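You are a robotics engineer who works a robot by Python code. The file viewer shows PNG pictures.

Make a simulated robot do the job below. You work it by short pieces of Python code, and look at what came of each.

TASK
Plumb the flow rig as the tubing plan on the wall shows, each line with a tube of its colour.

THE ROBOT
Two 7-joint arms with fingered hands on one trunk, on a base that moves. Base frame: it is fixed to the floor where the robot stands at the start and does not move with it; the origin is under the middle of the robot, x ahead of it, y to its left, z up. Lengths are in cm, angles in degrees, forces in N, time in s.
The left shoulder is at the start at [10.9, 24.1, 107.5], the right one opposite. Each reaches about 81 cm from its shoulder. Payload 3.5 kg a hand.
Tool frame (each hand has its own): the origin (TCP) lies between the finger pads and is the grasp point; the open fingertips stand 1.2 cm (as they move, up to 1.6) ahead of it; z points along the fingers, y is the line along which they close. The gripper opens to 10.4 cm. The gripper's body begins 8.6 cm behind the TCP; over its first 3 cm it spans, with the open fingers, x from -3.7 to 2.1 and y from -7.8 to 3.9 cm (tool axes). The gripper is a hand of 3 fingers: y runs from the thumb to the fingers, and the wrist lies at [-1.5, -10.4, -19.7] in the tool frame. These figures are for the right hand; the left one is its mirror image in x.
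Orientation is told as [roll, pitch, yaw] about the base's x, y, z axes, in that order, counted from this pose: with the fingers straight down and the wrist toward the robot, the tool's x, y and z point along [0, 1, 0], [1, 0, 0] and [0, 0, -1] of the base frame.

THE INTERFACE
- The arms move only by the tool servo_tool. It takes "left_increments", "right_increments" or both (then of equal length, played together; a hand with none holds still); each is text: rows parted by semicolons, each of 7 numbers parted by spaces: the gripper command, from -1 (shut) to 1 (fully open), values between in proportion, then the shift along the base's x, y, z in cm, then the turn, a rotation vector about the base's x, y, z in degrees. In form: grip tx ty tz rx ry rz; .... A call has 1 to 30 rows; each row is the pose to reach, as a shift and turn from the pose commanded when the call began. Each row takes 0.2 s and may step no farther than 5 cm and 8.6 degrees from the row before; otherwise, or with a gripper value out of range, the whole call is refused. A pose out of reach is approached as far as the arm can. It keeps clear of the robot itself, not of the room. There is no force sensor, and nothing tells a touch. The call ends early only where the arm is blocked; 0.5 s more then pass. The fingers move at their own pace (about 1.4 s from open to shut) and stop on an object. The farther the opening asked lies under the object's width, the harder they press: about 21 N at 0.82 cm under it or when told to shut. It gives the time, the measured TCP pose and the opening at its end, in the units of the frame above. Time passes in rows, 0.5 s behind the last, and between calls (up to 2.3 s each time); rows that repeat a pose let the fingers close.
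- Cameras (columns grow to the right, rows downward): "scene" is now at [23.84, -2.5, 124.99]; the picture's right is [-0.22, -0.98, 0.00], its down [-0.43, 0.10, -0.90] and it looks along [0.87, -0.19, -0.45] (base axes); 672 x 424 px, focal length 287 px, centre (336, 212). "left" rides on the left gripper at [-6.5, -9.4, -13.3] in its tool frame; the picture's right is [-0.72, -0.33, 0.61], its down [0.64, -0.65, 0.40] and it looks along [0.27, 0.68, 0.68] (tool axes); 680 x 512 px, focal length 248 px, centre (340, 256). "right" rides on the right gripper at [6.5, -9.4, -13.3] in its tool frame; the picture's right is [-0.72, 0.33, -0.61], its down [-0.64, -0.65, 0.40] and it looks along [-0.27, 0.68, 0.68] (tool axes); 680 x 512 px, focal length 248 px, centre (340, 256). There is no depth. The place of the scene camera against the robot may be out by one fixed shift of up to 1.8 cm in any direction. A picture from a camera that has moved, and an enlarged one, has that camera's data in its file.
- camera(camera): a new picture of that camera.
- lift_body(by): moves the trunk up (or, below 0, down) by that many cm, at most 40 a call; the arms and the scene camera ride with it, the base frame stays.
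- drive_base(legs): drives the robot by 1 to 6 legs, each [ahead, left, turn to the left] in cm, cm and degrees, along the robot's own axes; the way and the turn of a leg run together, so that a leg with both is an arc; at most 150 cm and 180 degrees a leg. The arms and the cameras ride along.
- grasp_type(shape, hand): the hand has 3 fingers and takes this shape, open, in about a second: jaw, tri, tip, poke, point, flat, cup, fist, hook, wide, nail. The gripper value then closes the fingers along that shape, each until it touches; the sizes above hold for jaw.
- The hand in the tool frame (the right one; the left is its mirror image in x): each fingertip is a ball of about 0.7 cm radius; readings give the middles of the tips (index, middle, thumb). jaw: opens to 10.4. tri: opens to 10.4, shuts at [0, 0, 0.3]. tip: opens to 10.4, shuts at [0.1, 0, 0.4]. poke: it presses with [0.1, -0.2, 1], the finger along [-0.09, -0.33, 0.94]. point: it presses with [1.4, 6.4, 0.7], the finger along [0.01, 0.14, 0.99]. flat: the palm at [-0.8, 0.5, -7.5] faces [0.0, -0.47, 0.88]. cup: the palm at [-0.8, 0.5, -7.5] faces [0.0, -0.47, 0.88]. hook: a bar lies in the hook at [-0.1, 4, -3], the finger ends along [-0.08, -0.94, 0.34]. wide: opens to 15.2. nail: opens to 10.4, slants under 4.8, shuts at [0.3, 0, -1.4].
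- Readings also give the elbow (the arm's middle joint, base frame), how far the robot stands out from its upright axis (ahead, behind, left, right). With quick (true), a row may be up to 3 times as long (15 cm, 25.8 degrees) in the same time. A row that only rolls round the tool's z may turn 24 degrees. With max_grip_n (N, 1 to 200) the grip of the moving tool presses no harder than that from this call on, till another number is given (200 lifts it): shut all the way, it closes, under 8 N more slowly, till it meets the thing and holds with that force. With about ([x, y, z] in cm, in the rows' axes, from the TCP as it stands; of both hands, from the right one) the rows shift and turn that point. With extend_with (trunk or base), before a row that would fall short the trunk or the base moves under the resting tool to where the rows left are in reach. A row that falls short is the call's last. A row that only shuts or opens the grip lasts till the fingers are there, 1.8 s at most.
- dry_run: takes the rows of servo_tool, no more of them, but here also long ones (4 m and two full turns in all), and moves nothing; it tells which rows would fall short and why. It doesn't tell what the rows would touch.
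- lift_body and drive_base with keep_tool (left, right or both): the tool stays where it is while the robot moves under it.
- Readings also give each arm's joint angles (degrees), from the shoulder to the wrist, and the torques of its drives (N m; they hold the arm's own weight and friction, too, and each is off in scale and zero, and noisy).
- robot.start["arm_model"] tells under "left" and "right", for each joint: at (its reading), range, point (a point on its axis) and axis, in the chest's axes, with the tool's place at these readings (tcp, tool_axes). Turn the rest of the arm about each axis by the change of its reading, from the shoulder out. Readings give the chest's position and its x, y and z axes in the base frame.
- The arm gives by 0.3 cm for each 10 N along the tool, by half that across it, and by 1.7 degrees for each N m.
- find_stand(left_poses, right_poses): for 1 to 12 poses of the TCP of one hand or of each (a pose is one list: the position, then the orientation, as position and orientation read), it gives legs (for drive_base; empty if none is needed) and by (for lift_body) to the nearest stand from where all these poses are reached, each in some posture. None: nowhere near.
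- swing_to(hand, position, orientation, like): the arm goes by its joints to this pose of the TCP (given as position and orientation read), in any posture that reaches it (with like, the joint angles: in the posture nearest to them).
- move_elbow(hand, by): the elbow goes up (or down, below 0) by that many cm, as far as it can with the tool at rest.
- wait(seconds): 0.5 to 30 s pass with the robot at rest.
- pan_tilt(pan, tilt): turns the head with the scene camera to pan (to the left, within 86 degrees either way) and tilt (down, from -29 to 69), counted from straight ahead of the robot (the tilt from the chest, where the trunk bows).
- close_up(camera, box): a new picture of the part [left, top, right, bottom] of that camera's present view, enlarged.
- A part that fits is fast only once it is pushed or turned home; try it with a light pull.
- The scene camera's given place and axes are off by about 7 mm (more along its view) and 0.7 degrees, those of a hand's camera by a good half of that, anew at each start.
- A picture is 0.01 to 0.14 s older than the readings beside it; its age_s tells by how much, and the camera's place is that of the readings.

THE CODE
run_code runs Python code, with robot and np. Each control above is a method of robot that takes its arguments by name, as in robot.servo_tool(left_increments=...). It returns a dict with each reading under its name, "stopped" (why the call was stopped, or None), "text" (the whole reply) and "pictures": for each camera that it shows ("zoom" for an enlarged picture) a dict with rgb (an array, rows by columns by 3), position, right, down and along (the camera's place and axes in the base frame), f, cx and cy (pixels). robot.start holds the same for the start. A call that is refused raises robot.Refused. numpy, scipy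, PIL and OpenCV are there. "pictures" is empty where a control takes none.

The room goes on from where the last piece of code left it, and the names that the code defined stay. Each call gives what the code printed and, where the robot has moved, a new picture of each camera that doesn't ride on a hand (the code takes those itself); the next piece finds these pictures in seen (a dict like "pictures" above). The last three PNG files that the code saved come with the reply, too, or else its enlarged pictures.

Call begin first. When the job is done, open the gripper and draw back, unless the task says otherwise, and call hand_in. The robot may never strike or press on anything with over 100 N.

Request:
begin()

```text
The code runs in /workdir/runs/start0.
t: 0.0
left_position: [55.66, 11.43, 132.91]
left_orientation: [0.0, 0.1, 0.0]
left_width: 10.34
left_shape: jaw
left_fingertips: [[-0.57, 5.73, 0.24], [1.07, 5.87, 0.4], [-0.09, -5.9, 0.27]]
left_joint angles: [148.3, -0.7, -49.5, 28.4, 56.0, -114.3, 24.1]
left_joint torques: [11.87, 1.94, 1.24, 0.11, -0.15, 0.42, -0.06]
left_elbow: [31.63, 21.5, 129.72]
right_position: [40.93, -23.51, 131.57]
right_orientation: [0.0, 0.0, 0.0]
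right_width: 10.36
right_shape: jaw
right_fingertips: [[0.66, 5.81, 0.27], [-1.09, 5.95, 0.42], [-0.06, -5.9, 0.16]]
right_joint angles: [165.6, 39.3, -82.3, 80.4, -74.1, 115.2, -134.0]
right_joint torques: [6.73, -2.99, 2.05, -2.57, -0.42, -0.39, 0.06]
right_elbow: [22.74, -40.95, 129.54]
trunk travel left (down, up): [-17.4, 58.0]
robot x, y, heading: [0.09, 0.24, 0.0]
stands out: [63.2, 24.0, 30.5, 47.8]
chest position: [9.01, -0.04, 108.05]
chest axes: [[0.9683, 0.0, -0.25], [0.0, 1.0, 0.0], [0.25, 0.0, 0.9683]]
head pan, tilt: [-12.5, 26.4]
at 0 s; pictures: scene
```

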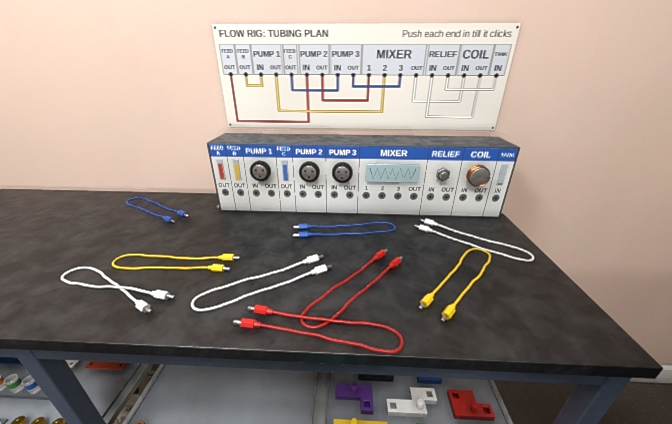

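```python
from PIL import Image
import json
print(robot.start.keys())
print(robot.start['arm_model'])
s=robot.start['pictures']['scene']
print({k:v for k,v in s.items() if k!='rgb'})
r=robot.close_up(camera='scene',box=[205,15,375,135]); Image.fromarray(r['pictures']['zoom']['rgb']).save('a.png')
r=robot.close_up(camera='scene',box=[360,15,530,135]); Image.fromarray(r['pictures']['zoom']['rgb']).save('b.png')
r=robot.close_up(camera='scene',box=[200,125,530,225]); Image.fromarray(r['pictures']['zoom']['rgb']).save('c.png')
print(r['text'])
```

```text
dict_keys(['stopped', 'text', 't', 'left_position', 'left_orientation', 'left_width', 'left_shape', 'left_fingertips', 'left_joint angles', 'left_joint torques', 'left_elbow', 'right_position', 'right_orientation', 'right_width', 'right_shape', 'right_fingertips', 'right_joint angles', 'right_joint torques', 'right_elbow', 'trunk travel left (down, up)', 'robot x, y, heading', 'stands out', 'chest position', 'chest axes', 'head pan, tilt', 'pictures', 'arm_model'])
{'left': {'at': [148.34, -0.75, -49.53, 28.38, 56.05, -114.28, 24.14], 'range': [[-66.0, 170.0], [-23.0, 147.0], [-147.0, 147.0], [2.0, 144.0], [-164.0, 164.0], [-115.0, 115.0], [-172.0, 172.0]], 'point': [[2.0, 17.35, 0.0], [2.0, 24.05, 0.0], [6.75, 23.93, 7.7], [16.23, 21.47, 26.62], [20.11, 20.05, 35.02], [23.83, 12.99, 52.19], [28.13, 12.99, 48.76]], 'axis': [[0.0, -1.0, 0.0], [-0.8512, 0.0, 0.5249], [-0.5248, 0.013, -0.8511], [0.6431, -0.6489, -0.4065], [-0.1967, 0.3731, -0.9067], [-0.2547, -0.9125, -0.3202], [-0.7822, -0.0003, 0.623]], 'slides': [False, False, False, False, False, False, False], 'tcp': [38.87, 11.49, 35.7], 'tool_axes': [[-0.0001, 1.0, 0.0004], [0.9683, 0.0, 0.2498], [0.2498, 0.0004, -0.9683]]}, 'right': {'at': [165.56, 39.27, -82.33, 80.41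, -74.06, 115.16, -134.03], 'range': [[-66.0, 170.0], [-23.0, 147.0], [-147.0, 147.0], [2.0, 144.0], [-164.0, 164.0], [-115.0, 115.0], [-172.0, 172.0]], 'point': [[2.0, -17.35, 0.0], [2.0, -24.05, 0.0], [3.75, -29.78, 6.78], [7.9, -40.94, 24.45], [8.96, -37.3, 33.01], [10.08, -24.98, 47.34], [14.38, -24.98, 43.91]], 'axis': [[0.0, -1.0, 0.0], [0.9684, 0.0, -0.2494], [0.1931, -0.633, 0.7496], [-0.9808, -0.1034, 0.1653], [0.059, 0.6509, 0.7568], [-0.4481, 0.6948, -0.5626], [0.7823, 0.0001, -0.6229]], 'slides': [False, False, False, False, False, False, False], 'tcp': [25.12, -23.47, 30.85], 'tool_axes': [[-0.0003, 1.0, -0.0002], [0.9683, 0.0004, 0.2499], [0.2499, -0.0001, -0.9683]]}}
{'position': array([ 23.84,  -2.5 , 124.99]), 'right': array([-0.217 , -0.9762,  0.    ]), 'down': array([-0.4348,  0.0966, -0.8953]), 'along': array([ 0.874 , -0.1943, -0.4454]), 'f': 286.8, 'cx': 336.0, 'cy': 212.0, 'age_s': 0.045}
2.04 times; it has an f, cx and cy of its own
at 0 s; pictures: a.png, b.png, c.png
```

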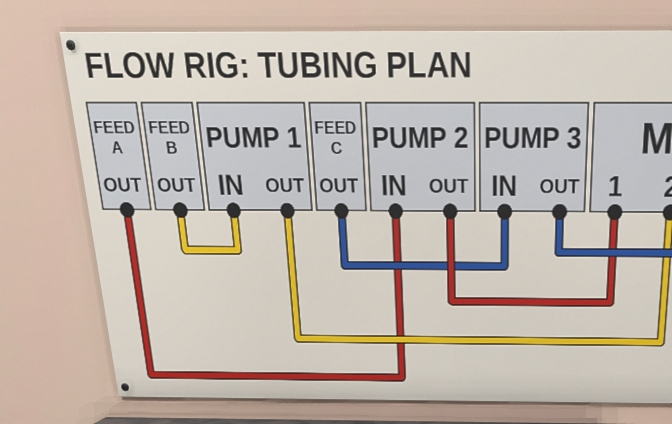

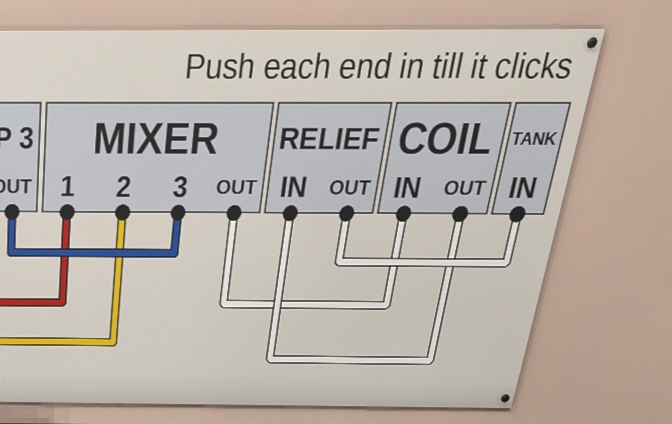

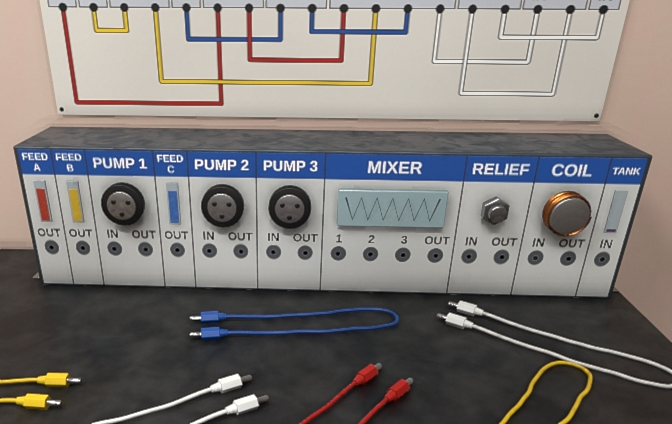

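```python
import time, pickle
from scipy.spatial.transform import Rotation as Rot
np.set_printoptions(precision=2,suppress=True,linewidth=150)
def save(p,name): Image.fromarray(p['rgb']).save(name)
def cam(c): 
    r=robot.camera(camera=c); return r['pictures'][c]
def zoom(c,box): return robot.close_up(camera=c,box=[int(b) for b in box])['pictures']['zoom']
def ray(p,u,v):
    d=np.array(p['along'])+np.array(p['right'])*(u-p['cx'])/p['f']+np.array(p['down'])*(v-p['cy'])/p['f']
    return np.array(p['position'],float),d/np.linalg.norm(d)
def proj(p,X):
    d=np.asarray(X,float)-p['position']; z=d@p['along']
    return np.stack([p['cx']+p['f']*(d@p['right'])/z,p['cy']+p['f']*(d@p['down'])/z],-1)
def onz(p,u,v,z):
    o,d=ray(p,u,v); return o+d*(z-o[2])/d[2]
def tri(obs):
    A=np.zeros((3,3));b=np.zeros(3);R=[]
    for p,u,v in obs:
        o,d=ray(p,u,v);M=np.eye(3)-np.outer(d,d);A+=M;b+=M@o;R.append((o,M))
    X=np.linalg.solve(A,b)
    return X,[round(float(np.linalg.norm(M@(X-o))),2) for o,M in R]
S0=cam('scene');L0=cam('left');R0=cam('right')
save(L0,'l.png');save(R0,'r.png')
for p in (L0,R0): print({k:v for k,v in p.items() if k!='rgb'})
save(zoom('scene',[40,185,360,385]),'a.png')
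```

```text
{'position': array([ 46.09,   4.93, 146.25]), 'right': array([-0.33, -0.72, -0.61]), 'down': array([-0.65,  0.64, -0.41]), 'along': array([ 0.68,  0.27, -0.68]), 'f': 248.1, 'cx': 340.0, 'cy': 256.0, 'age_s': 0.028}
{'position': array([ 31.55, -16.93, 144.89]), 'right': array([ 0.33, -0.72,  0.61]), 'down': array([-0.65, -0.64, -0.4 ]), 'along': array([ 0.68, -0.27, -0.68]), 'f': 248.1, 'cx': 340.0, 'cy': 256.0, 'age_s': 0.039}
at 0 s; pictures: l.png, r.png, a.png
```

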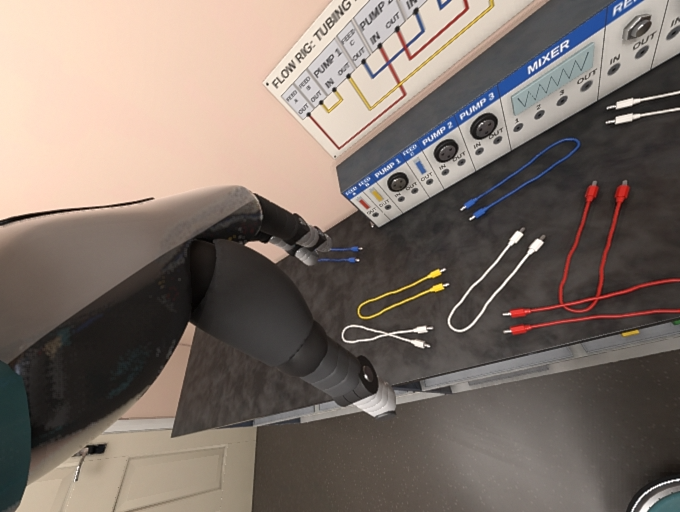

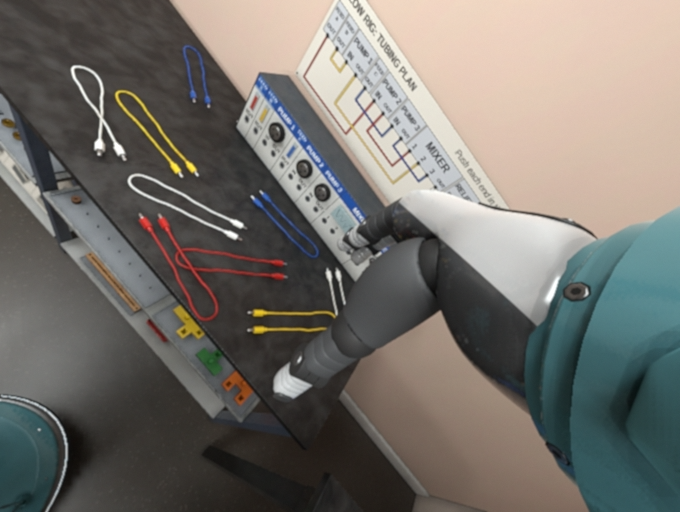

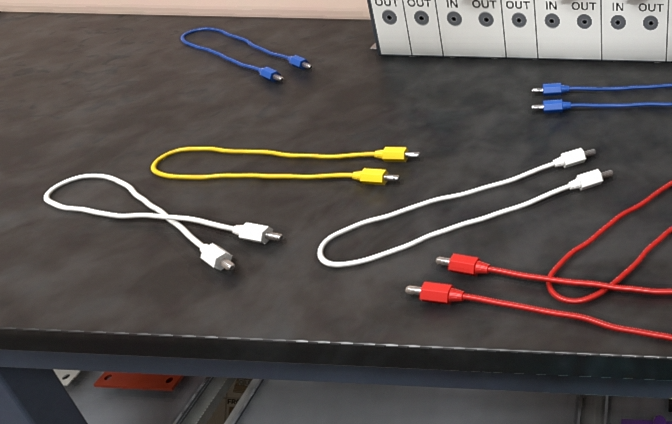

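```python
pts={'red1a':[(S0,259,310),(L0,519,313),(R0,164,224)],
'red1b':[(S0,247,324),(L0,519,329),(R0,146,224)],
'yel1a':[(S0,228,258),(L0,435,273),(R0,192,168)],
'blue_a':[(S0,303,227),(L0,470,204),(R0,266,197)],
'red2a':[(S0,380,255),(L0,592,192),(R0,276,263)],
'w':[(S0,429,223),(L0,625,103),(R0,339,275)],
}
for k,o in pts.items(): print(k,tri(o))
ZL=zoom('left',[330,0,680,260]);save(ZL,'a.png')
ZS1=zoom('scene',[205,140,365,225]);save(ZS1,'b.png')
ZS2=zoom('scene',[355,140,525,225]);save(ZS2,'c.png')
```

```text
red1a (array([59.68,  0.68, 90.21]), [1.48, 0.62, 0.99])
red1b (array([57.52,  2.6 , 89.89]), [1.34, 0.6, 0.89])
yel1a (array([76.6 ,  7.62, 89.55]), [1.18, 0.69, 0.87])
blue_a (array([85.5 , -9.26, 90.11]), [1.35, 0.81, 0.88])
red2a (array([ 69.78, -23.26,  90.53]), [1.15, 1.04, 0.83])
w (array([ 80.85, -40.85,  90.3 ]), [1.42, 1.06, 0.7])
at 0 s; pictures: a.png, b.png, c.png
```

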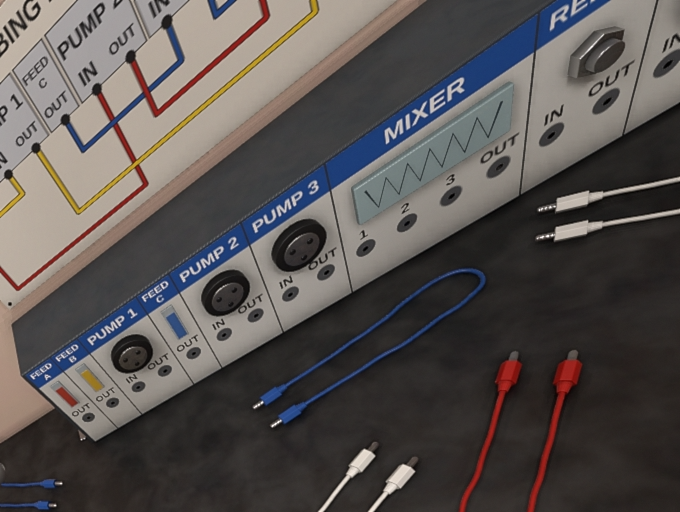

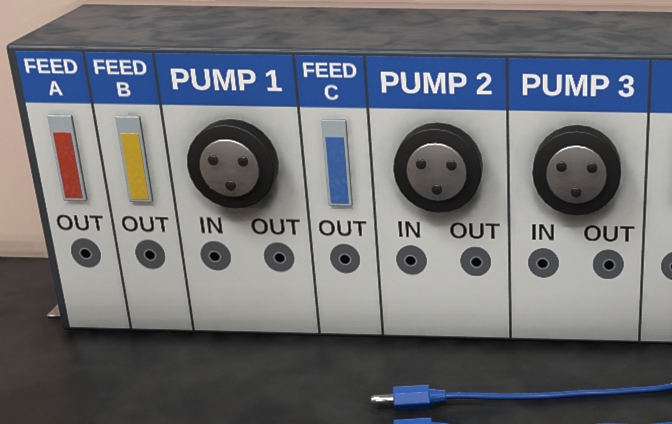

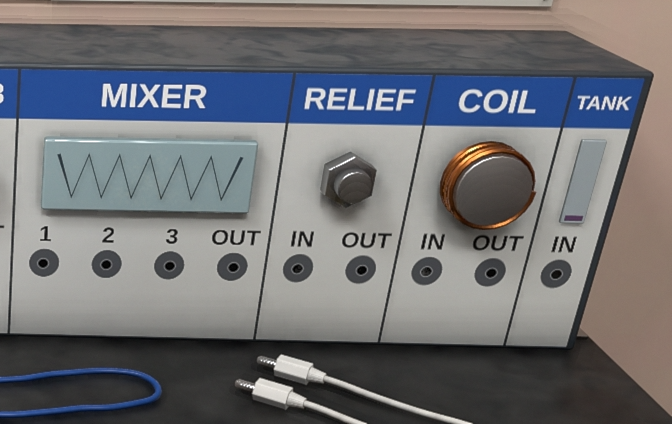

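```python
pl=[(88,417),(112,402),(138,387),(165,371),(193,353),(224,334),(255,315),(290,294),(326,271),(366,247),(407,222),(451,195),(499,166),(551,133),(606,100),(668,63)]
ps=[(ZS1,*q) for q in [(86,253),(150,255),(215,256),(279,257),(345,259),(410,260),(475,262),(542,263),(608,265)]]+[(ZS2,*q) for q in [(43,262),(106,264),(169,266),(232,267),(297,268),(361,270),(426,271),(491,272),(556,274)]]
for i in range(16): print(i,tri([ps[i],(ZL,*pl[i])]))
for q in [(0,342),(660,367),(510,213),(0,190)]: print(onz(S0,*q,89))
print(tri([(ZS1,67,327),(ZL,99,441)]),tri([(ZS1,14,50),(ZL,27,376)]))
save(zoom('scene',[225,295,285,335]),'a.png')
save(zoom('left',[485,290,565,350]),'b.png')
save(zoom('scene',[120,280,190,324]),'c.png')
```

```text
0 (array([99.61, 10.  , 95.8 ]), [0.94, 0.94])
1 (array([98.58,  6.01, 95.75]), [0.97, 0.97])
2 (array([97.15,  1.98, 95.91]), [0.95, 0.95])
3 (array([95.82, -1.96, 96.05]), [0.95, 0.95])
4 (array([94.99, -5.99, 95.91]), [0.96, 0.96])
5 (array([93.66, -9.99, 96.07]), [1.03, 1.03])
6 (array([ 92.68, -13.91,  95.99]), [1.01, 1.01])
7 (array([ 91.38, -17.91,  96.11]), [1.01, 1.01])
8 (array([ 90.45, -21.95,  96.04]), [1.07, 1.07])
9 (array([ 89.08, -25.89,  96.25]), [1.06, 1.06])
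10 (array([ 88.05, -29.88,  96.17]), [1.05, 1.05])
11 (array([ 87.03, -33.88,  96.1 ]), [1.06, 1.06])
12 (array([ 85.81, -37.75,  96.2 ]), [1.08, 1.08])
13 (array([ 84.83, -41.88,  96.17]), [1.1, 1.1])
14 (array([ 83.74, -45.84,  96.12]), [1.08, 1.08])
15 (array([ 82.45, -49.7 ,  96.24]), [1.08, 1.08])
[63.21 39.49 89.  ]
[ 39.09 -50.72  89.  ]
[ 83.29 -65.59  89.  ]
[134.81  87.49  89.  ]
(array([98.55, 11.54, 91.33]), [1.18, 1.18]) (array([ 99.45,  11.85, 108.81]), [0.95, 0.95])
at 0 s; pictures: a.png, b.png, c.png
```

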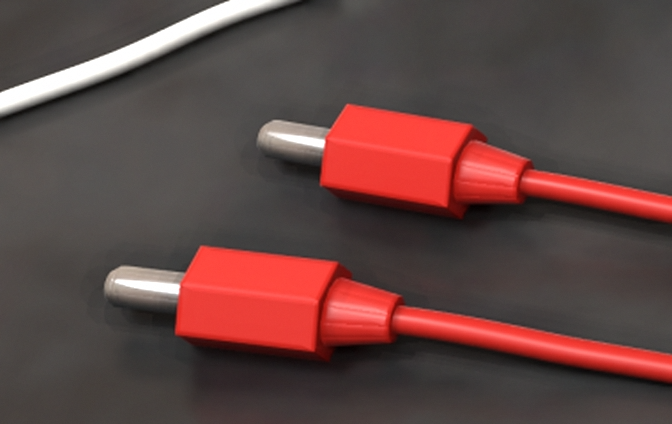

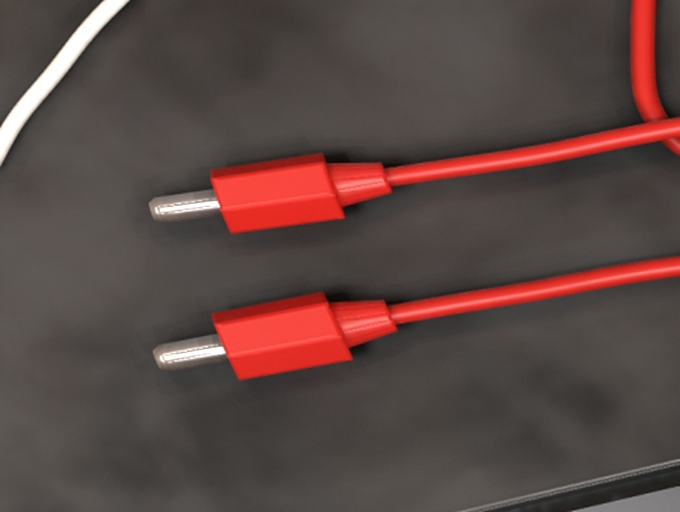

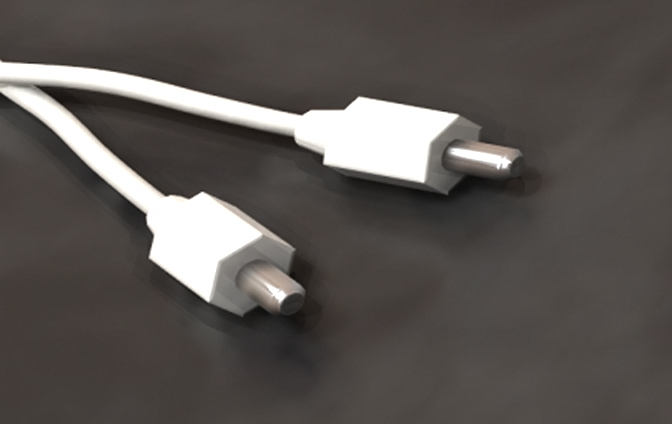

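```python
r=robot.drive_base(legs=[[0,0,-16]]);print(r['text'])
r=robot.lift_body(by=15);print(r['text'])
r=robot.pan_tilt(pan=0,tilt=45);print(r['text'])
save(cam('left'),'l.png');save(cam('right'),'r.png')
```

```text
t: 1.4
left_position: [56.72, -4.3, 132.96]
left_orientation: [0.0, 0.0, -16.1]
left_width: 10.34
left_shape: jaw
left_fingertips: [[-0.57, 5.73, 0.24], [1.07, 5.87, 0.4], [-0.09, -5.9, 0.27]]
left_joint angles: [148.4, -0.8, -49.6, 28.4, 56.0, -114.3, 24.1]
left_joint torques: [11.67, 2.02, 1.48, 0.63, -0.06, 0.42, 0.0]
left_elbow: [35.9, 12.04, 129.69]
right_position: [32.85, -33.94, 131.69]
right_orientation: [0.1, 0.0, -16.0]
right_width: 10.36
right_shape: jaw
right_fingertips: [[0.66, 5.81, 0.27], [-1.09, 5.95, 0.42], [-0.06, -5.9, 0.16]]
right_joint angles: [165.6, 39.3, -82.3, 80.4, -74.1, 115.1, -134.0]
right_joint torques: [6.83, -3.47, 2.14, -2.71, -0.44, -0.29, 0.0]
right_elbow: [10.57, -45.57, 129.47]
trunk travel left (down, up): [-17.4, 58.0]
robot x, y, heading: [-0.18, -0.05, -16.1]
stands out: [63.2, 24.0, 30.5, 47.8]
chest position: [8.68, -2.45, 108.03]
chest axes: [[0.93, -0.2695, -0.2501], [0.2782, 0.9605, -0.0004], [0.2403, -0.0692, 0.9682]]
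head pan, tilt: [-12.5, 26.4]
t: 3.7
left_position: [50.04, -2.61, 152.87]
left_orientation: [0.0, -6.3, -16.2]
left_width: 10.34
left_shape: jaw
left_fingertips: [[-0.57, 5.73, 0.24], [1.07, 5.87, 0.4], [-0.09, -5.9, 0.27]]
left_joint angles: [149.7, -6.8, -42.5, 12.8, 46.0, -109.1, 16.3]
left_joint torques: [10.9, 2.12, 0.51, 0.83, -0.11, 0.4, -0.07]
left_elbow: [26.38, 11.78, 147.7]
right_position: [33.0, -33.96, 146.57]
right_orientation: [0.0, 0.2, -16.2]
right_width: 10.36
right_shape: jaw
right_fingertips: [[0.66, 5.81, 0.27], [-1.09, 5.95, 0.42], [-0.06, -5.9, 0.16]]
right_joint angles: [149.0, 35.2, -76.5, 72.8, -83.4, 115.4, -139.4]
right_joint torques: [8.91, -2.76, 2.81, -2.2, -0.4, -0.35, 0.03]
right_elbow: [9.67, -43.64, 143.8]
trunk travel left (down, up): [-32.4, 43.0]
robot x, y, heading: [-0.17, -0.06, -16.1]
stands out: [56.1, 24.0, 29.9, 46.3]
chest position: [3.8, -0.94, 122.89]
chest axes: [[0.9546, -0.2769, -0.1099], [0.2786, 0.9604, -0.0001], [0.1056, -0.0306, 0.9939]]
head pan, tilt: [-12.5, 26.4]
the left hand was carried 6.7 cm aside
t: 4.9
left_position: [50.11, -2.54, 152.91]
left_orientation: [0.0, -6.4, -16.0]
left_width: 10.34
left_shape: jaw
left_fingertips: [[-0.57, 5.73, 0.24], [1.07, 5.87, 0.4], [-0.09, -5.9, 0.27]]
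left_joint angles: [149.7, -6.8, -42.5, 12.8, 46.0, -109.1, 16.3]
left_joint torques: [10.4, 2.89, 0.41, 0.83, -0.12, 0.47, -0.05]
left_elbow: [26.26, 11.81, 147.92]
right_position: [32.89, -33.97, 146.57]
right_orientation: [0.0, 0.1, -16.2]
right_width: 10.36
right_shape: jaw
right_fingertips: [[0.66, 5.81, 0.27], [-1.09, 5.95, 0.42], [-0.06, -5.9, 0.16]]
right_joint angles: [149.1, 35.1, -76.5, 72.7, -83.5, 115.4, -139.3]
right_joint torques: [8.16, -2.36, 2.5, -1.79, -0.35, -0.39, 0.08]
right_elbow: [9.24, -43.54, 144.12]
trunk travel left (down, up): [-32.4, 43.0]
robot x, y, heading: [-0.18, -0.05, -16.1]
stands out: [56.1, 24.0, 29.9, 46.3]
chest position: [3.82, -1.15, 122.82]
chest axes: [[0.9546, -0.2769, -0.1094], [0.2786, 0.9604, 0.0], [0.1051, -0.0305, 0.994]]
head pan, tilt: [0.0, 44.9]
at 5 s; pictures: scene, l.png, r.png
```

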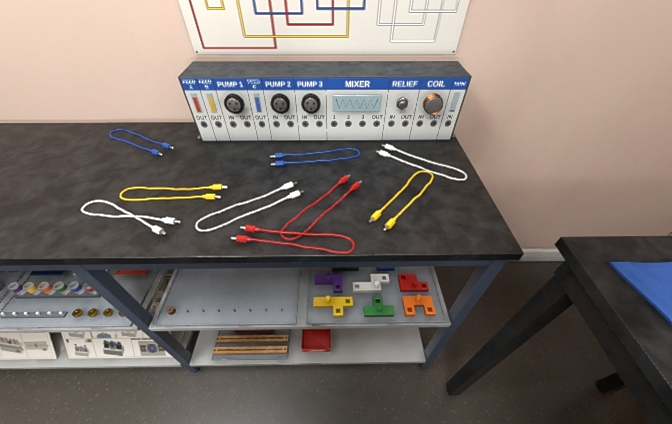

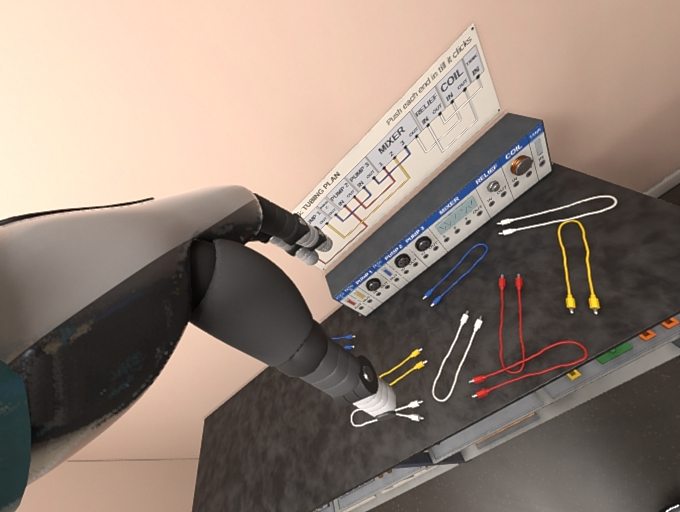

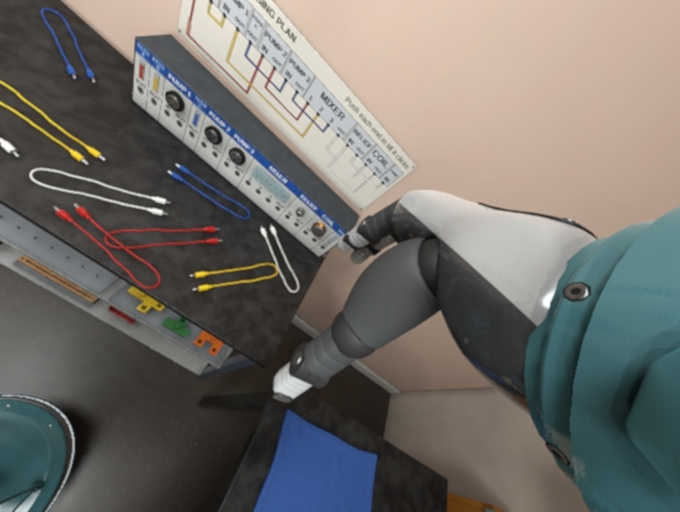

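```python
lib=r'''
import numpy as np, cv2, time, pickle
from PIL import Image, ImageDraw
from scipy.spatial.transform import Rotation as Rot
from scipy.optimize import least_squares
A0=-16.0
RW=Rot.from_euler('z',A0,degrees=True).as_matrix()   # rig frame -> base frame
R00=np.array([[0,1,0],[1,0,0],[0,0,-1]],float).T
def rv(v): return Rot.from_rotvec(np.radians(v)).as_matrix()
def rvec(R): return np.degrees(Rot.from_matrix(R).as_rotvec())
def Rz(a): return rv([0,0,a])
def Ry(a): return rv([0,a,0])
def Rx(a): return rv([a,0,0])
def o2R(o): return RW.T@Rot.from_euler('xyz',o,degrees=True).as_matrix()@R00
def R2o(R): return Rot.from_matrix(RW@R@R00.T).as_euler('xyz',degrees=True)
ST={}
def upd(r):
    for k,v in r.items():
        if k not in('pictures',): ST[k]=v
    return r
def pose(h): return RW.T@np.array(ST[h+'_position']),o2R(ST[h+'_orientation'])
def chest(): return RW.T@np.array(ST['chest position']),RW.T@np.array(ST['chest axes']).T
def base():
    b=ST['robot x, y, heading']; p=RW.T@np.array([b[0],b[1],0]); return np.array([p[0],p[1],b[2]-A0])
def toW(p,c=None):
    q=dict(p)
    for k in('position','right','down','along'): q[k]=RW.T@np.array(p[k],float)
    q['cam']=c
    if c in('left','right'): q['tcp']=pose(c)
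    q['base']=base()
    return q
def cam(c): return toW(robot.camera(camera=c)['pictures'][c],c)
def zoom(c,box): return toW(robot.close_up(camera=c,box=[int(round(b)) for b in box])['pictures']['zoom'],c)
def fk(h,q,allp=False):
    m=robot.start['arm_model'][h]
    R=np.eye(3);t=np.zeros(3);P=[];AX=[]
    for i in range(7):
        a=np.array(m['axis'][i]);a=a/np.linalg.norm(a);p=np.array(m['point'][i])
        P.append(R@p+t);AX.append(R@a)
        Ri=rv(a*(q[i]-m['at'][i]));ti=p-Ri@p
        t=R@ti+t;R=R@Ri
    T=R@np.array(m['tcp'])+t;RT=R@np.array(m['tool_axes']).T
    return (T,RT,np.array(P),np.array(AX)) if allp else (T,RT)
def ik(h,p,R,q0,ch=None,margin=4,it=60):
    cp,cR=ch if ch is not None else chest()
    pc=cR.T@(np.asarray(p)-cp);Rc=cR.T@R
    rg=np.array(robot.start['arm_model'][h]['range']);lo=rg[:,0]+margin;hi=rg[:,1]-margin
    q=np.clip(np.array(q0,float),lo,hi)
    for _ in range(it):
        T,RT,P,AX=fk(h,q,True)
        e=np.r_[pc-T,20*np.radians(rvec(Rc@RT.T))]
        if np.linalg.norm(e)<0.02: break
        J=np.r_[np.cross(AX,T-P).T,20*AX.T]
        w=np.ones(7)
        for k in range(2):
            Jw=J*w; dq=np.degrees(w*(Jw.T@np.linalg.solve(Jw@Jw.T+4*np.eye(6),e)))
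            bad=((q<=lo+1e-6)&(dq<0))|((q>=hi-1e-6)&(dq>0))
            if not bad.any(): break
            w[bad]=0
        dq*=min(1,20/(np.abs(dq).max()+1e-9))
        q=np.clip(q+dq,lo,hi)
    return q,np.linalg.norm(e),(cR@P.T).T+cp
def ortho(p,z,xr=(45,100),yr=(-55,75),s=8):
    X,Y=np.meshgrid(np.arange(xr[1],xr[0],-1/s),np.arange(yr[1],yr[0],-1/s),indexing='ij')
    uv=proj(p,np.stack([X,Y,np.full_like(X,z)],-1)).astype(np.float32)
    return cv2.remap(p['rgb'],uv[...,0]-.5,uv[...,1]-.5,cv2.INTER_CUBIC)
def grid(im,xr,yr,s,step=10):
    I=Image.fromarray(im);d=ImageDraw.Draw(I,'RGBA')
    for x in range(int(np.ceil(xr[0]/step))*step,int(xr[1])+1,step):
        d.line([(0,(xr[1]-x)*s),(I.width,(xr[1]-x)*s)],fill=(0,255,0,60));d.text((2,(xr[1]-x)*s),str(x),fill=(0,255,0,255))
    for y in range(int(np.ceil(yr[0]/step))*step,int(yr[1])+1,step):
        d.line([((yr[1]-y)*s,0),((yr[1]-y)*s,I.height)],fill=(0,255,0,60));d.text(((yr[1]-y)*s+2,2),str(y),fill=(0,255,0,255))
    return I
'''
open('lib1.py','w').write(lib);exec(lib)
upd(r)
for h in('left','right'):
    T,RT=fk(h,ST[h+'_joint angles']);cp,cR=chest();print(cR@T+cp,pose(h)[0],rvec(cR@RT@pose(h)[1].T))
S1=cam('scene');print(S1['position'],S1['along'],base())
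grid(ortho(S1,89.5),(45,100),(-55,75),8).save('a.png')
print(seen['scene']['position'])
```

```text
[ 48.88  11.32 152.7 ] [ 48.87  11.37 152.91] [-0.02  0.04 -0.07]
[ 40.99 -23.65 146.46] [ 40.98 -23.59 146.57] [ 0.02  0.1  -0.06]
[ 16.08  -0.05 136.83] [ 0.71 -0.   -0.71] [-0.16 -0.1  -0.1 ]
[ 15.44  -4.48 136.83]
at 5 s; pictures: a.png
```

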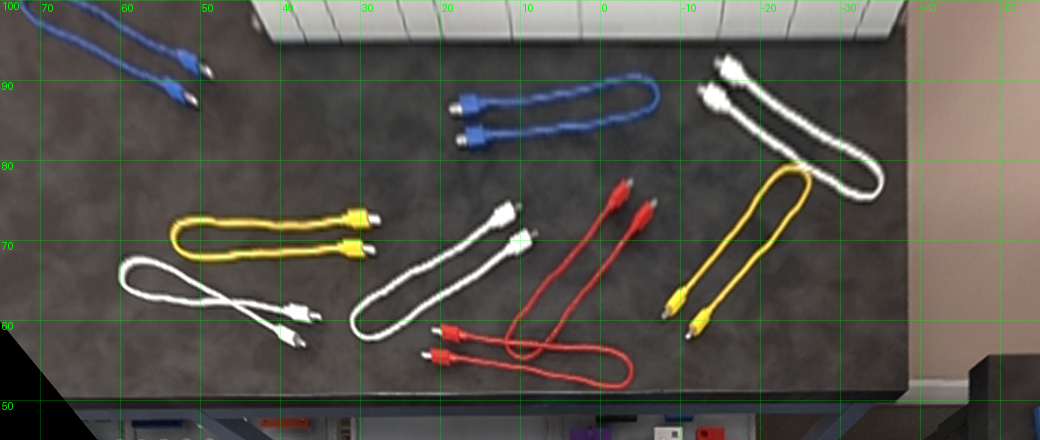

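```python
lib2=r'''
def G(h,yaw,tilt,pitch=0):
    a=np.array([1.,0,0]);Z=np.array([0,0,1.]);t=np.radians(tilt)
    z=a*np.sin(t)-Z*np.cos(t);x=a*np.cos(t)+Z*np.sin(t)
    if h=='left': x=-x
    return Rz(yaw)@np.stack([x,np.cross(z,x),z],1)
def chest_at(bx,by,z,hd=0):
    f=(z-108.05)/(122.85-108.05);x=9.0+f*(4.1-9.0);pt=14.5+f*(6.3-14.5)
    return Rz(hd)@np.array([x,0,z])+[bx,by,0],Rz(hd)@Ry(pt)
def margin(h,q):
    rg=np.array(robot.start['arm_model'][h]['range']);return np.minimum(q-rg[:,0],rg[:,1]-q)
def iks(h,p,R,ch=None,n=12,seed=0):
    rg=np.array(robot.start['arm_model'][h]['range']);rs=np.random.RandomState(seed);out=[]
    for i in range(n):
        q0=rg[:,0]+(rg[:,1]-rg[:,0])*rs.uniform(.15,.85,7)
        q,e,P=ik(h,p,R,q0,ch)
        if e<0.1: out.append((q,P))
    return out
'''
open('lib2.py','w').write(lib2);exec(lib2)
ch=chest_at(21,0,115)
for h,ys in (('right',[-45,-30,-15,0]),('left',[30])):
  for y in ys:
    print(h,y)
    for q,P in iks(h,[92,y,96],G(h,0,45),ch,n=6): print('  ',q.round(),'elbow',P[3].round(),'wr',P[5].round(),margin(h,q).min().round())
```

```text
right -45
   [ 64. -11.  38.  78. -49. -61.  69.] elbow [ 55. -20.  99.] wr [ 77. -35. 109.] 12.0
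   [ 118.   43. -131.   78.   47.  -62.  161.] elbow [ 53. -43. 120.] wr [ 77. -35. 109.] 11.0
   [ 56.  15.   1.  78. 157.  78. -86.] elbow [ 52. -32.  96.] wr [ 77. -35. 109.] 7.0
   [ 56.   9.   9.  78. -29. -75.  88.] elbow [ 53. -29.  96.] wr [ 77. -35. 109.] 32.0
   [ 65. -11.  39.  78. -50. -60.  68.] elbow [ 55. -20.  99.] wr [ 77. -35. 109.] 12.0
right -30
   [ 56. -16.  11.  81. -54. -76.  90.] elbow [ 52. -16.  96.] wr [ 77. -20. 109.] 7.0
   [ 104.   32. -107.   81.   40.  -86.  163.] elbow [ 57. -38. 115.] wr [ 77. -20. 109.] 9.0
   [ 59.  12. -24.  81. 158.  94. -66.] elbow [ 54. -29.  97.] wr [ 77. -20. 109.] 6.0
   [ 55.  -6.  -2.  81. -43. -84.  98.] elbow [ 53. -21.  95.] wr [ 77. -20. 109.] 17.0
   [ 56. -16.  11.  81. -54. -76.  90.] elbow [ 52. -16.  96.] wr [ 77. -20. 109.] 7.0
right -15
   [ 60. -17. -15.  67. -50. -91. 114.] elbow [ 53. -14.  98.] wr [ 77.  -5. 109.] 6.0
   [  76.    5.  -59.   67.   -2. -104.  141.] elbow [ 58. -24. 104.] wr [ 77.  -5. 109.] 11.0
   [ 64.  -7. -31.  67. 147.  98. -57.] elbow [ 55. -19.  99.] wr [ 77.  -5. 109.] 16.0
   [ 59. -19. -12.  67. -53. -89. 113.] elbow [ 53. -14.  98.] wr [ 77.  -5. 109.] 4.0
   [ 60. -18. -13.  67. -52. -90. 113.] elbow [ 53. -14.  98.] wr [ 77.  -5. 109.] 5.0
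right 0
left 30
   [ 56. -16.  12.  81. -54. -75.  90.] elbow [52. 16. 96.] wr [ 77.  20. 109.] 7.0
   [ 104.   32. -107.   81.   40.  -86.  163.] elbow [ 57.  38. 115.] wr [ 77.  20. 109.] 9.0
   [ 59.  12. -24.  81. 158.  94. -66.] elbow [54. 29. 97.] wr [ 77.  20. 109.] 6.0
   [ 55.  -6.  -1.  81. -43. -84.  98.] elbow [53. 21. 95.] wr [ 77.  20. 109.] 17.0
   [ 56. -16.  11.  81. -54. -76.  90.] elbow [52. 16. 96.] wr [ 77.  20. 109.] 7.0
at 5 s; pictures: none, as the robot has not moved
```

```python
lib3=r'''
GR={'left':1.0,'right':1.0}
def short(r,h=None):
    for hh in ([h] if h else ['left','right']):
        p,R=pose(hh);print(hh,'p',p,'w',ST[hh+'_width'],'q',np.round(ST[hh+'_joint angles']),'elb',(RW.T@ST[hh+'_elbow']).round())
    if r.get('stopped'): print('STOPPED',r['stopped'])
    ex=[l for l in r['text'].split('\n') if not any(l.startswith(k) for k in('t:','left_','right_','trunk travel','robot x','stands out','chest ','head pan'))]
    if ex: print(ex)
def swing(h,p,R,like=None):
    kw=dict(hand=h,position=[float(x) for x in RW@np.array(p,float)],orientation=[float(x) for x in R2o(R)])
    if like is not None: kw['like']=[float(x) for x in like]
    r=upd(robot.swing_to(**kw));short(r,h);CMD[h]=(np.array(p,float),R);return r
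CMD={}
'''
open('lib3.py','w').write(lib3);exec(lib3)
for sh in ['tip','tri','nail','jaw']:
    r=upd(robot.grasp_type(shape=sh,hand='right'));print(sh,r['right_width'],r['right_fingertips'])
    for g in (-0.3,-0.65,-1):
        r=upd(robot.servo_tool(right_increments=f'{g} 0 0 0 0 0 0'));print('   ',g,r['right_width'],r['right_fingertips'])
    r=upd(robot.servo_tool(right_increments=f'1 0 0 0 0 0 0'))
print(r['text'])
```

```text
tip 10.34 [[0.16, 5.8, 0.33], [-0.92, -0.4, -4.61], [-0.06, -5.9, 0.16]]
    -0.3 3.55 [[0.15, 2.39, 0.42], [-0.89, -0.45, -4.7], [-0.07, -2.46, 0.33]]
    -0.65 1.78 [[0.04, 1.23, 0.29], [-0.92, -0.32, -4.82], [0.16, -1.29, 0.21]]
    -1 0.0 [[0.22, 0.45, 0.3], [-0.89, -0.22, -4.89], [0.02, -0.5, 0.3]]
tri 9.38 [[0.73, 5.9, 0.28], [-0.84, 5.11, 0.51], [-0.02, -5.94, 0.11]]
    -0.3 3.78 [[0.87, 2.47, 0.37], [-0.94, 2.49, 0.36], [0.02, -2.57, 0.16]]
    -0.65 1.8 [[0.82, 1.35, 0.32], [-0.93, 1.41, 0.4], [0.04, -1.39, 0.22]]
    -1 0.0 [[0.99, 0.53, 0.43], [-0.94, 0.33, 0.4], [0.08, -0.5, 0.28]]
nail 9.19 [[-0.09, 5.9, 0.22], [-0.87, -0.47, -4.14], [0.01, -6.0, 0.1]]
    -0.3 3.46 [[0.22, 2.16, -1.41], [-0.89, -0.45, -4.88], [0.01, -2.5, -1.47]]
    -0.65 1.71 [[0.3, 1.39, -1.5], [-0.89, -0.45, -4.88], [0.29, -1.58, -1.59]]
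    -1 0.0 [[0.39, 0.48, -1.45], [-0.88, -0.43, -4.7], [0.23, -0.6, -1.56]]
jaw 9.42 [[0.49, 5.6, 0.27], [-1.08, 5.05, 0.41], [0.03, -6.02, 0.11]]
    -0.3 3.77 [[0.63, 2.45, 0.4], [-1.09, 2.53, 0.44], [-0.04, -2.61, 0.32]]
    -0.65 1.95 [[0.66, 1.47, 0.29], [-1.09, 1.59, 0.32], [0.05, -1.65, 0.25]]
    -1 0.02 [[0.8, 0.42, 0.27], [-1.1, 0.28, 0.33], [-0.1, 0.0, 0.09]]
t: 48.9
left_position: [50.1, -2.53, 152.92]
left_orientation: [0.0, -6.4, -16.0]
left_width: 10.34
left_shape: jaw
left_fingertips: [[-0.57, 5.73, 0.24], [1.07, 5.87, 0.4], [-0.09, -5.9, 0.27]]
left_joint angles: [149.8, -6.8, -42.5, 12.8, 46.0, -109.2, 16.3]
left_joint torques: [10.38, 2.91, 0.19, 1.1, -0.1, 0.49, 0.0]
left_elbow: [26.08, 11.48, 147.96]
right_position: [32.88, -33.97, 146.58]
right_orientation: [0.0, 0.2, -16.1]
right_width: 9.67
right_shape: jaw
right_fingertips: [[0.59, 5.75, 0.3], [-1.18, 5.99, 0.42], [0.08, -5.94, 0.25]]
right_joint angles: [149.1, 35.1, -76.5, 72.7, -83.5, 115.4, -139.4]
right_joint torques: [8.12, -2.48, 2.49, -1.67, -0.36, -0.41, 0.11]
right_elbow: [9.24, -43.54, 144.12]
right joints allow a turn about the tool's z of: [50.0, -30.0]
trunk travel left (down, up): [-32.4, 43.0]
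robot x, y, heading: [-0.18, -0.05, -16.1]
stands out: [56.0, 24.0, 29.9, 46.2]
chest position: [3.82, -1.15, 122.82]
chest axes: [[0.9546, -0.2769, -0.1094], [0.2786, 0.9604, 0.0], [0.105, -0.0305, 0.994]]
head pan, tilt: [0.0, 44.9]
at 49 s; pictures: scene
```

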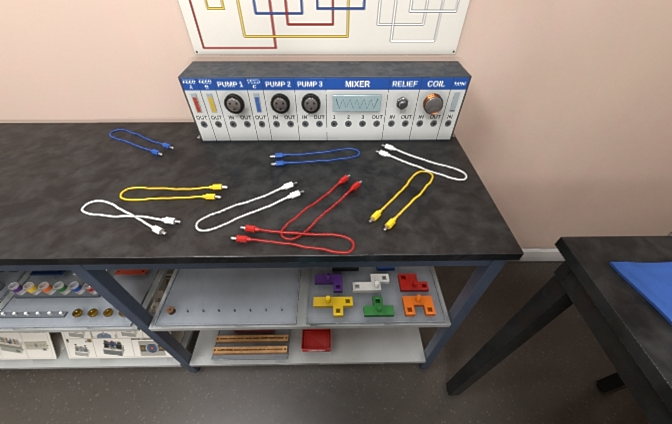

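```python
for h,y in(('right',-28),('left',28)):
    q,e,P=ik(h,[58,y,118],G(h,0,45),[56,9,-20,90,-29,-75,100]);print(q,e,P[3])
    r=swing(h,[58,y,118],G(h,0,45),like=q)
print(r['text'])
save(cam('left'),'l.png');save(cam('right'),'r.png')
```

```text
[  56.49  -10.31   -4.61  108.62  -50.4  -109.82   75.56] 0.000973345154061427 [ 30.52 -18.57 105.83]
right p [ 57.99 -28.   118.13] w 9.67 q [ 104.   42.  -85.  109.   43. -115.  156.] elb [ 30. -42. 126.]
[  56.32  -10.05   -4.17  109.02  -50.46 -109.79   75.22] 0.0010154990079097243 [ 30.61  18.44 105.8 ]
left p [ 57.98  27.93 117.91] w 10.34 q [ 104.   42.  -84.  109.   43. -116.  156.] elb [ 30.  42. 126.]
t: 60.8
left_position: [63.43, 10.87, 117.91]
left_orientation: [-45.1, -0.2, 73.9]
left_width: 10.34
left_shape: jaw
left_fingertips: [[-0.57, 5.73, 0.24], [1.07, 5.87, 0.4], [-0.09, -5.9, 0.27]]
left_joint angles: [104.1, 42.0, -83.9, 109.2, 43.0, -115.7, 156.0]
left_joint torques: [13.29, -1.08, 5.59, -2.59, -0.81, -0.17, -0.12]
left_elbow: [40.47, 32.41, 126.05]
right_position: [48.04, -42.89, 118.13]
right_orientation: [45.1, 0.0, -105.9]
right_width: 9.67
right_shape: jaw
right_fingertips: [[0.59, 5.75, 0.3], [-1.18, 5.99, 0.42], [0.08, -5.94, 0.25]]
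right_joint angles: [104.6, 41.6, -84.3, 108.7, 43.5, -115.1, 156.0]
right_joint torques: [11.88, -0.43, 5.05, -0.59, -0.85, 0.02, 0.03]
right_elbow: [17.32, -48.89, 126.1]
trunk travel left (down, up): [-32.4, 43.0]
robot x, y, heading: [-0.18, -0.05, -16.1]
stands out: [59.9, 24.0, 48.4, 48.3]
chest position: [3.95, -1.02, 122.64]
chest axes: [[0.9545, -0.2769, -0.111], [0.2786, 0.9604, 0.0001], [0.1066, -0.031, 0.9938]]
head pan, tilt: [0.0, 44.9]
at 62 s; pictures: scene, l.png, r.png
```

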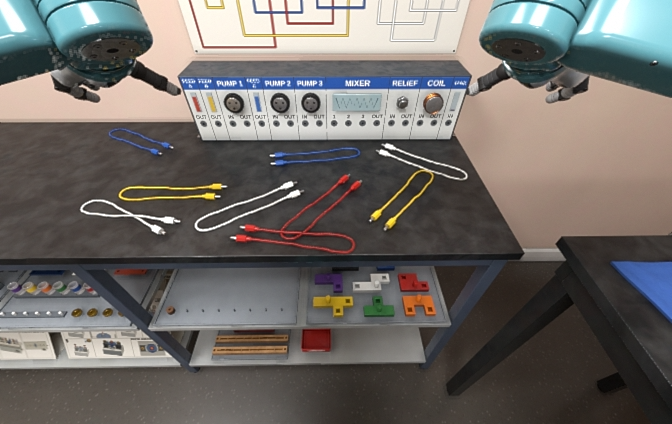

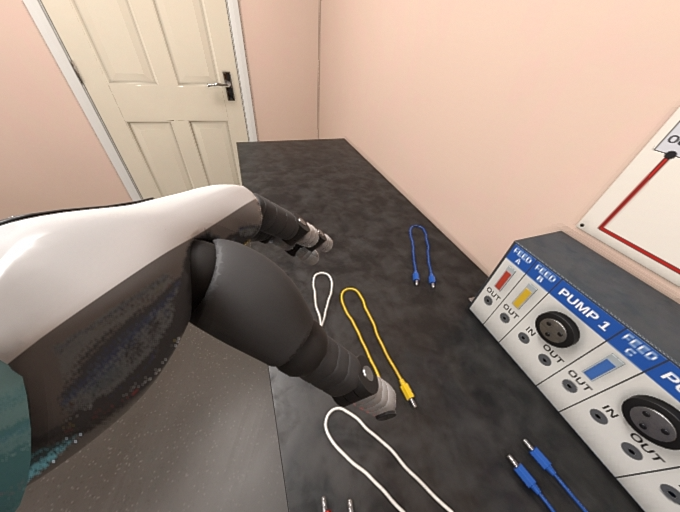

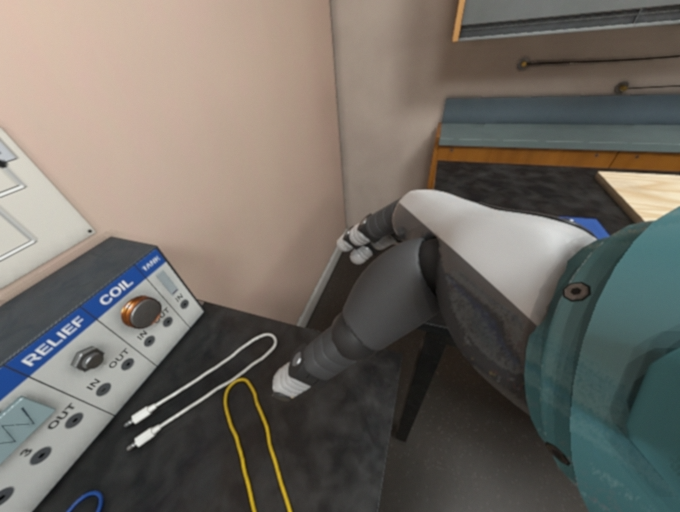

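```python
lib4=r'''
def rows_str(rows): return '; '.join(' '.join('%.3f'%x for x in r) for r in rows)
def mkrows(h,way,step=3.0,astep=6.5,grip=None,p0R0=None):
    # way: list of (p,R) absolute in W; rows relative to present measured pose
    p0,R0=p0R0 if p0R0 is not None else pose(h)
    g=GR[h] if grip is None else grip
    rows=[];pa,Ra=p0,R0
    for p,R in way:
        p=np.array(p,float);w=rvec(R@Ra.T)
        n=max(1,int(np.ceil(max(np.linalg.norm(p-pa)/step,np.linalg.norm(w)/astep))))
        for i in range(1,n+1):
            rows.append((pa+(p-pa)*i/n,rv(w*i/n)@Ra))
        pa,Ra=p,R
    return rows,g
def torows(seq,p0,R0,g): return [[g,*(RW@(p-p0)),*(RW@rvec(R@R0.T))] for p,R in seq]
def path(h,way,step=3.0,astep=6.5,grip=None,quiet=False,**kw):
    seq,g=mkrows(h,way,step,astep,grip);GR[h]=g
    p0,R0=pose(h)
    while seq:
        ch,seq=seq[:29],seq[29:]
        rows=torows(ch,p0,R0,g)
        if not seq: rows.append(rows[-1])
        r=upd(robot.servo_tool(**{h+'_increments':rows_str(rows)},**kw))
        p0,R0=ch[-1]
        if r['stopped'] or np.linalg.norm(pose(h)[0]-p0)>1.5: break
    p,R=pose(h);ep=np.linalg.norm(p-way[-1][0]);er=np.linalg.norm(rvec(R@way[-1][1].T))
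    ok=(not r['stopped']) and ep<0.5 and er<2
    if not quiet or not ok: short(r,h);print('  err %.2f cm %.1f deg'%(ep,er))
    return ok
def go(h,p,R=None,**kw): return path(h,[(np.array(p,float),pose(h)[1] if R is None else R)],**kw)
def rel(h,d,w=(0,0,0),step=1.0,grip=None,hold=1,quiet=False,**kw):
    d=np.array(d,float);w=np.array(w,float)
    if grip is not None: GR[h]=grip
    n=max(1,int(np.ceil(max(np.linalg.norm(d)/step,np.linalg.norm(w)/5))))
    rows=[[GR[h],*(RW@d*i/n),*(RW@w*i/n)] for i in range(1,n+1)];rows+=[rows[-1]]*hold
    r=upd(robot.servo_tool(**{h+'_increments':rows_str(rows)},**kw))
    if not quiet or r['stopped']: short(r,h)
    return r
def grip(h,g,**kw): return rel(h,[0,0,0],grip=g,hold=1,**kw)
def dry(h,way):
    p0,R0=pose(h);r=robot.dry_run(**{h+'_increments':rows_str(torows([(np.array(p,float),R) for p,R in way],p0,R0,GR[h]))});return r['text']
def drive(x=None,y=None,hd=None,**kw):
    b=base();x=b[0] if x is None else x;y=b[1] if y is None else y;hd=b[2] if hd is None else hd
    d=Rz(-b[2])@np.array([x-b[0],y-b[1],0]);t=hd-b[2]
    legs=[]
    if abs(t)>0.7 and np.linalg.norm(d)>0.3: legs=[[float(d[0]),float(d[1]),0],[0,0,float(t)]]
    else: legs=[[float(d[0]),float(d[1]),float(t)]]
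    r=upd(robot.drive_base(legs=legs,**kw));print('base',base(),r['stopped']);return r
'''
open('lib4.py','w').write(lib4);exec(lib4)
r=drive(18,0,0);short(r)
save(cam('left'),'l.png');save(cam('right'),'r.png')
```

```text
base [17.7   0.07 -0.1 ] None
left p [ 75.88  28.17 117.96] w 10.34 q [ 104.   42.  -84.  109.   43. -116.  156.] elb [ 48.  42. 126.]
right p [ 75.88 -27.85 117.93] w 9.67 q [ 105.   42.  -84.  109.   44. -115.  156.] elb [ 48. -42. 126.]
at 68 s; pictures: scene, l.png, r.png
```

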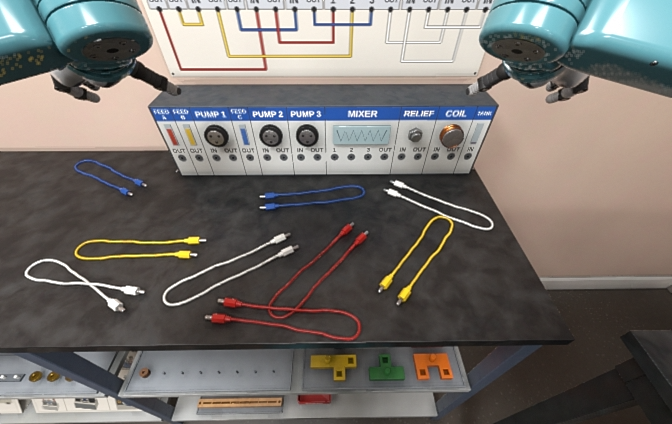

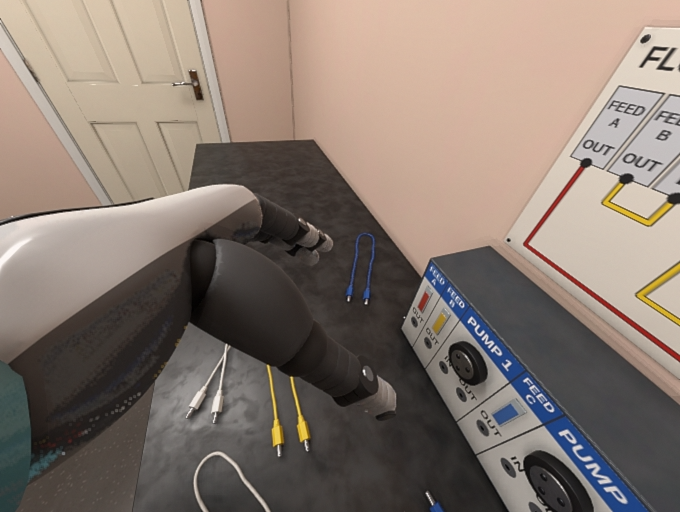

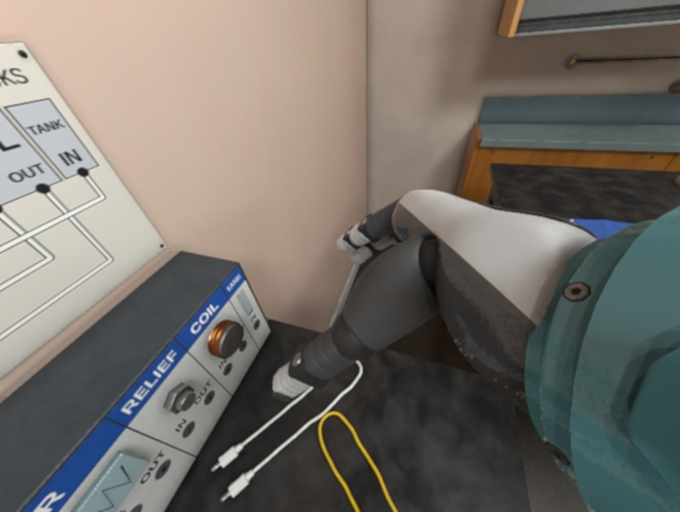

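```python
CAL=[]
def snap(h):
    ps=[cam(h)]
    for box in ([0,0,340,256],[340,0,680,256],[0,256,340,512],[340,256,680,512]): ps.append(zoom(h,box))
    return ps
CAL.append(('scene',[cam('scene'),zoom('scene',[160,100,330,200]),zoom('scene',[320,100,490,200])]))
CP=[([78,-28,103],0,45),([78,-20,102],25,45),([72,-12,104],50,45),([74,-8,103],80,30),([72,-15,105],90,0),([78,-22,101],45,15)]
print(dry('right',[(p,G('right',y,t)) for p,y,t in CP]))
```

```text
every row is in reach
right fingertips at the last pose, as now bent (base frame): [[72.3, -47.5, 100.9], [70.9, -48.3, 100.4], [66.1, -37.5, 100.9]]
at 71 s; pictures: scene, 053_zoom.png, 054_zoom.png
```

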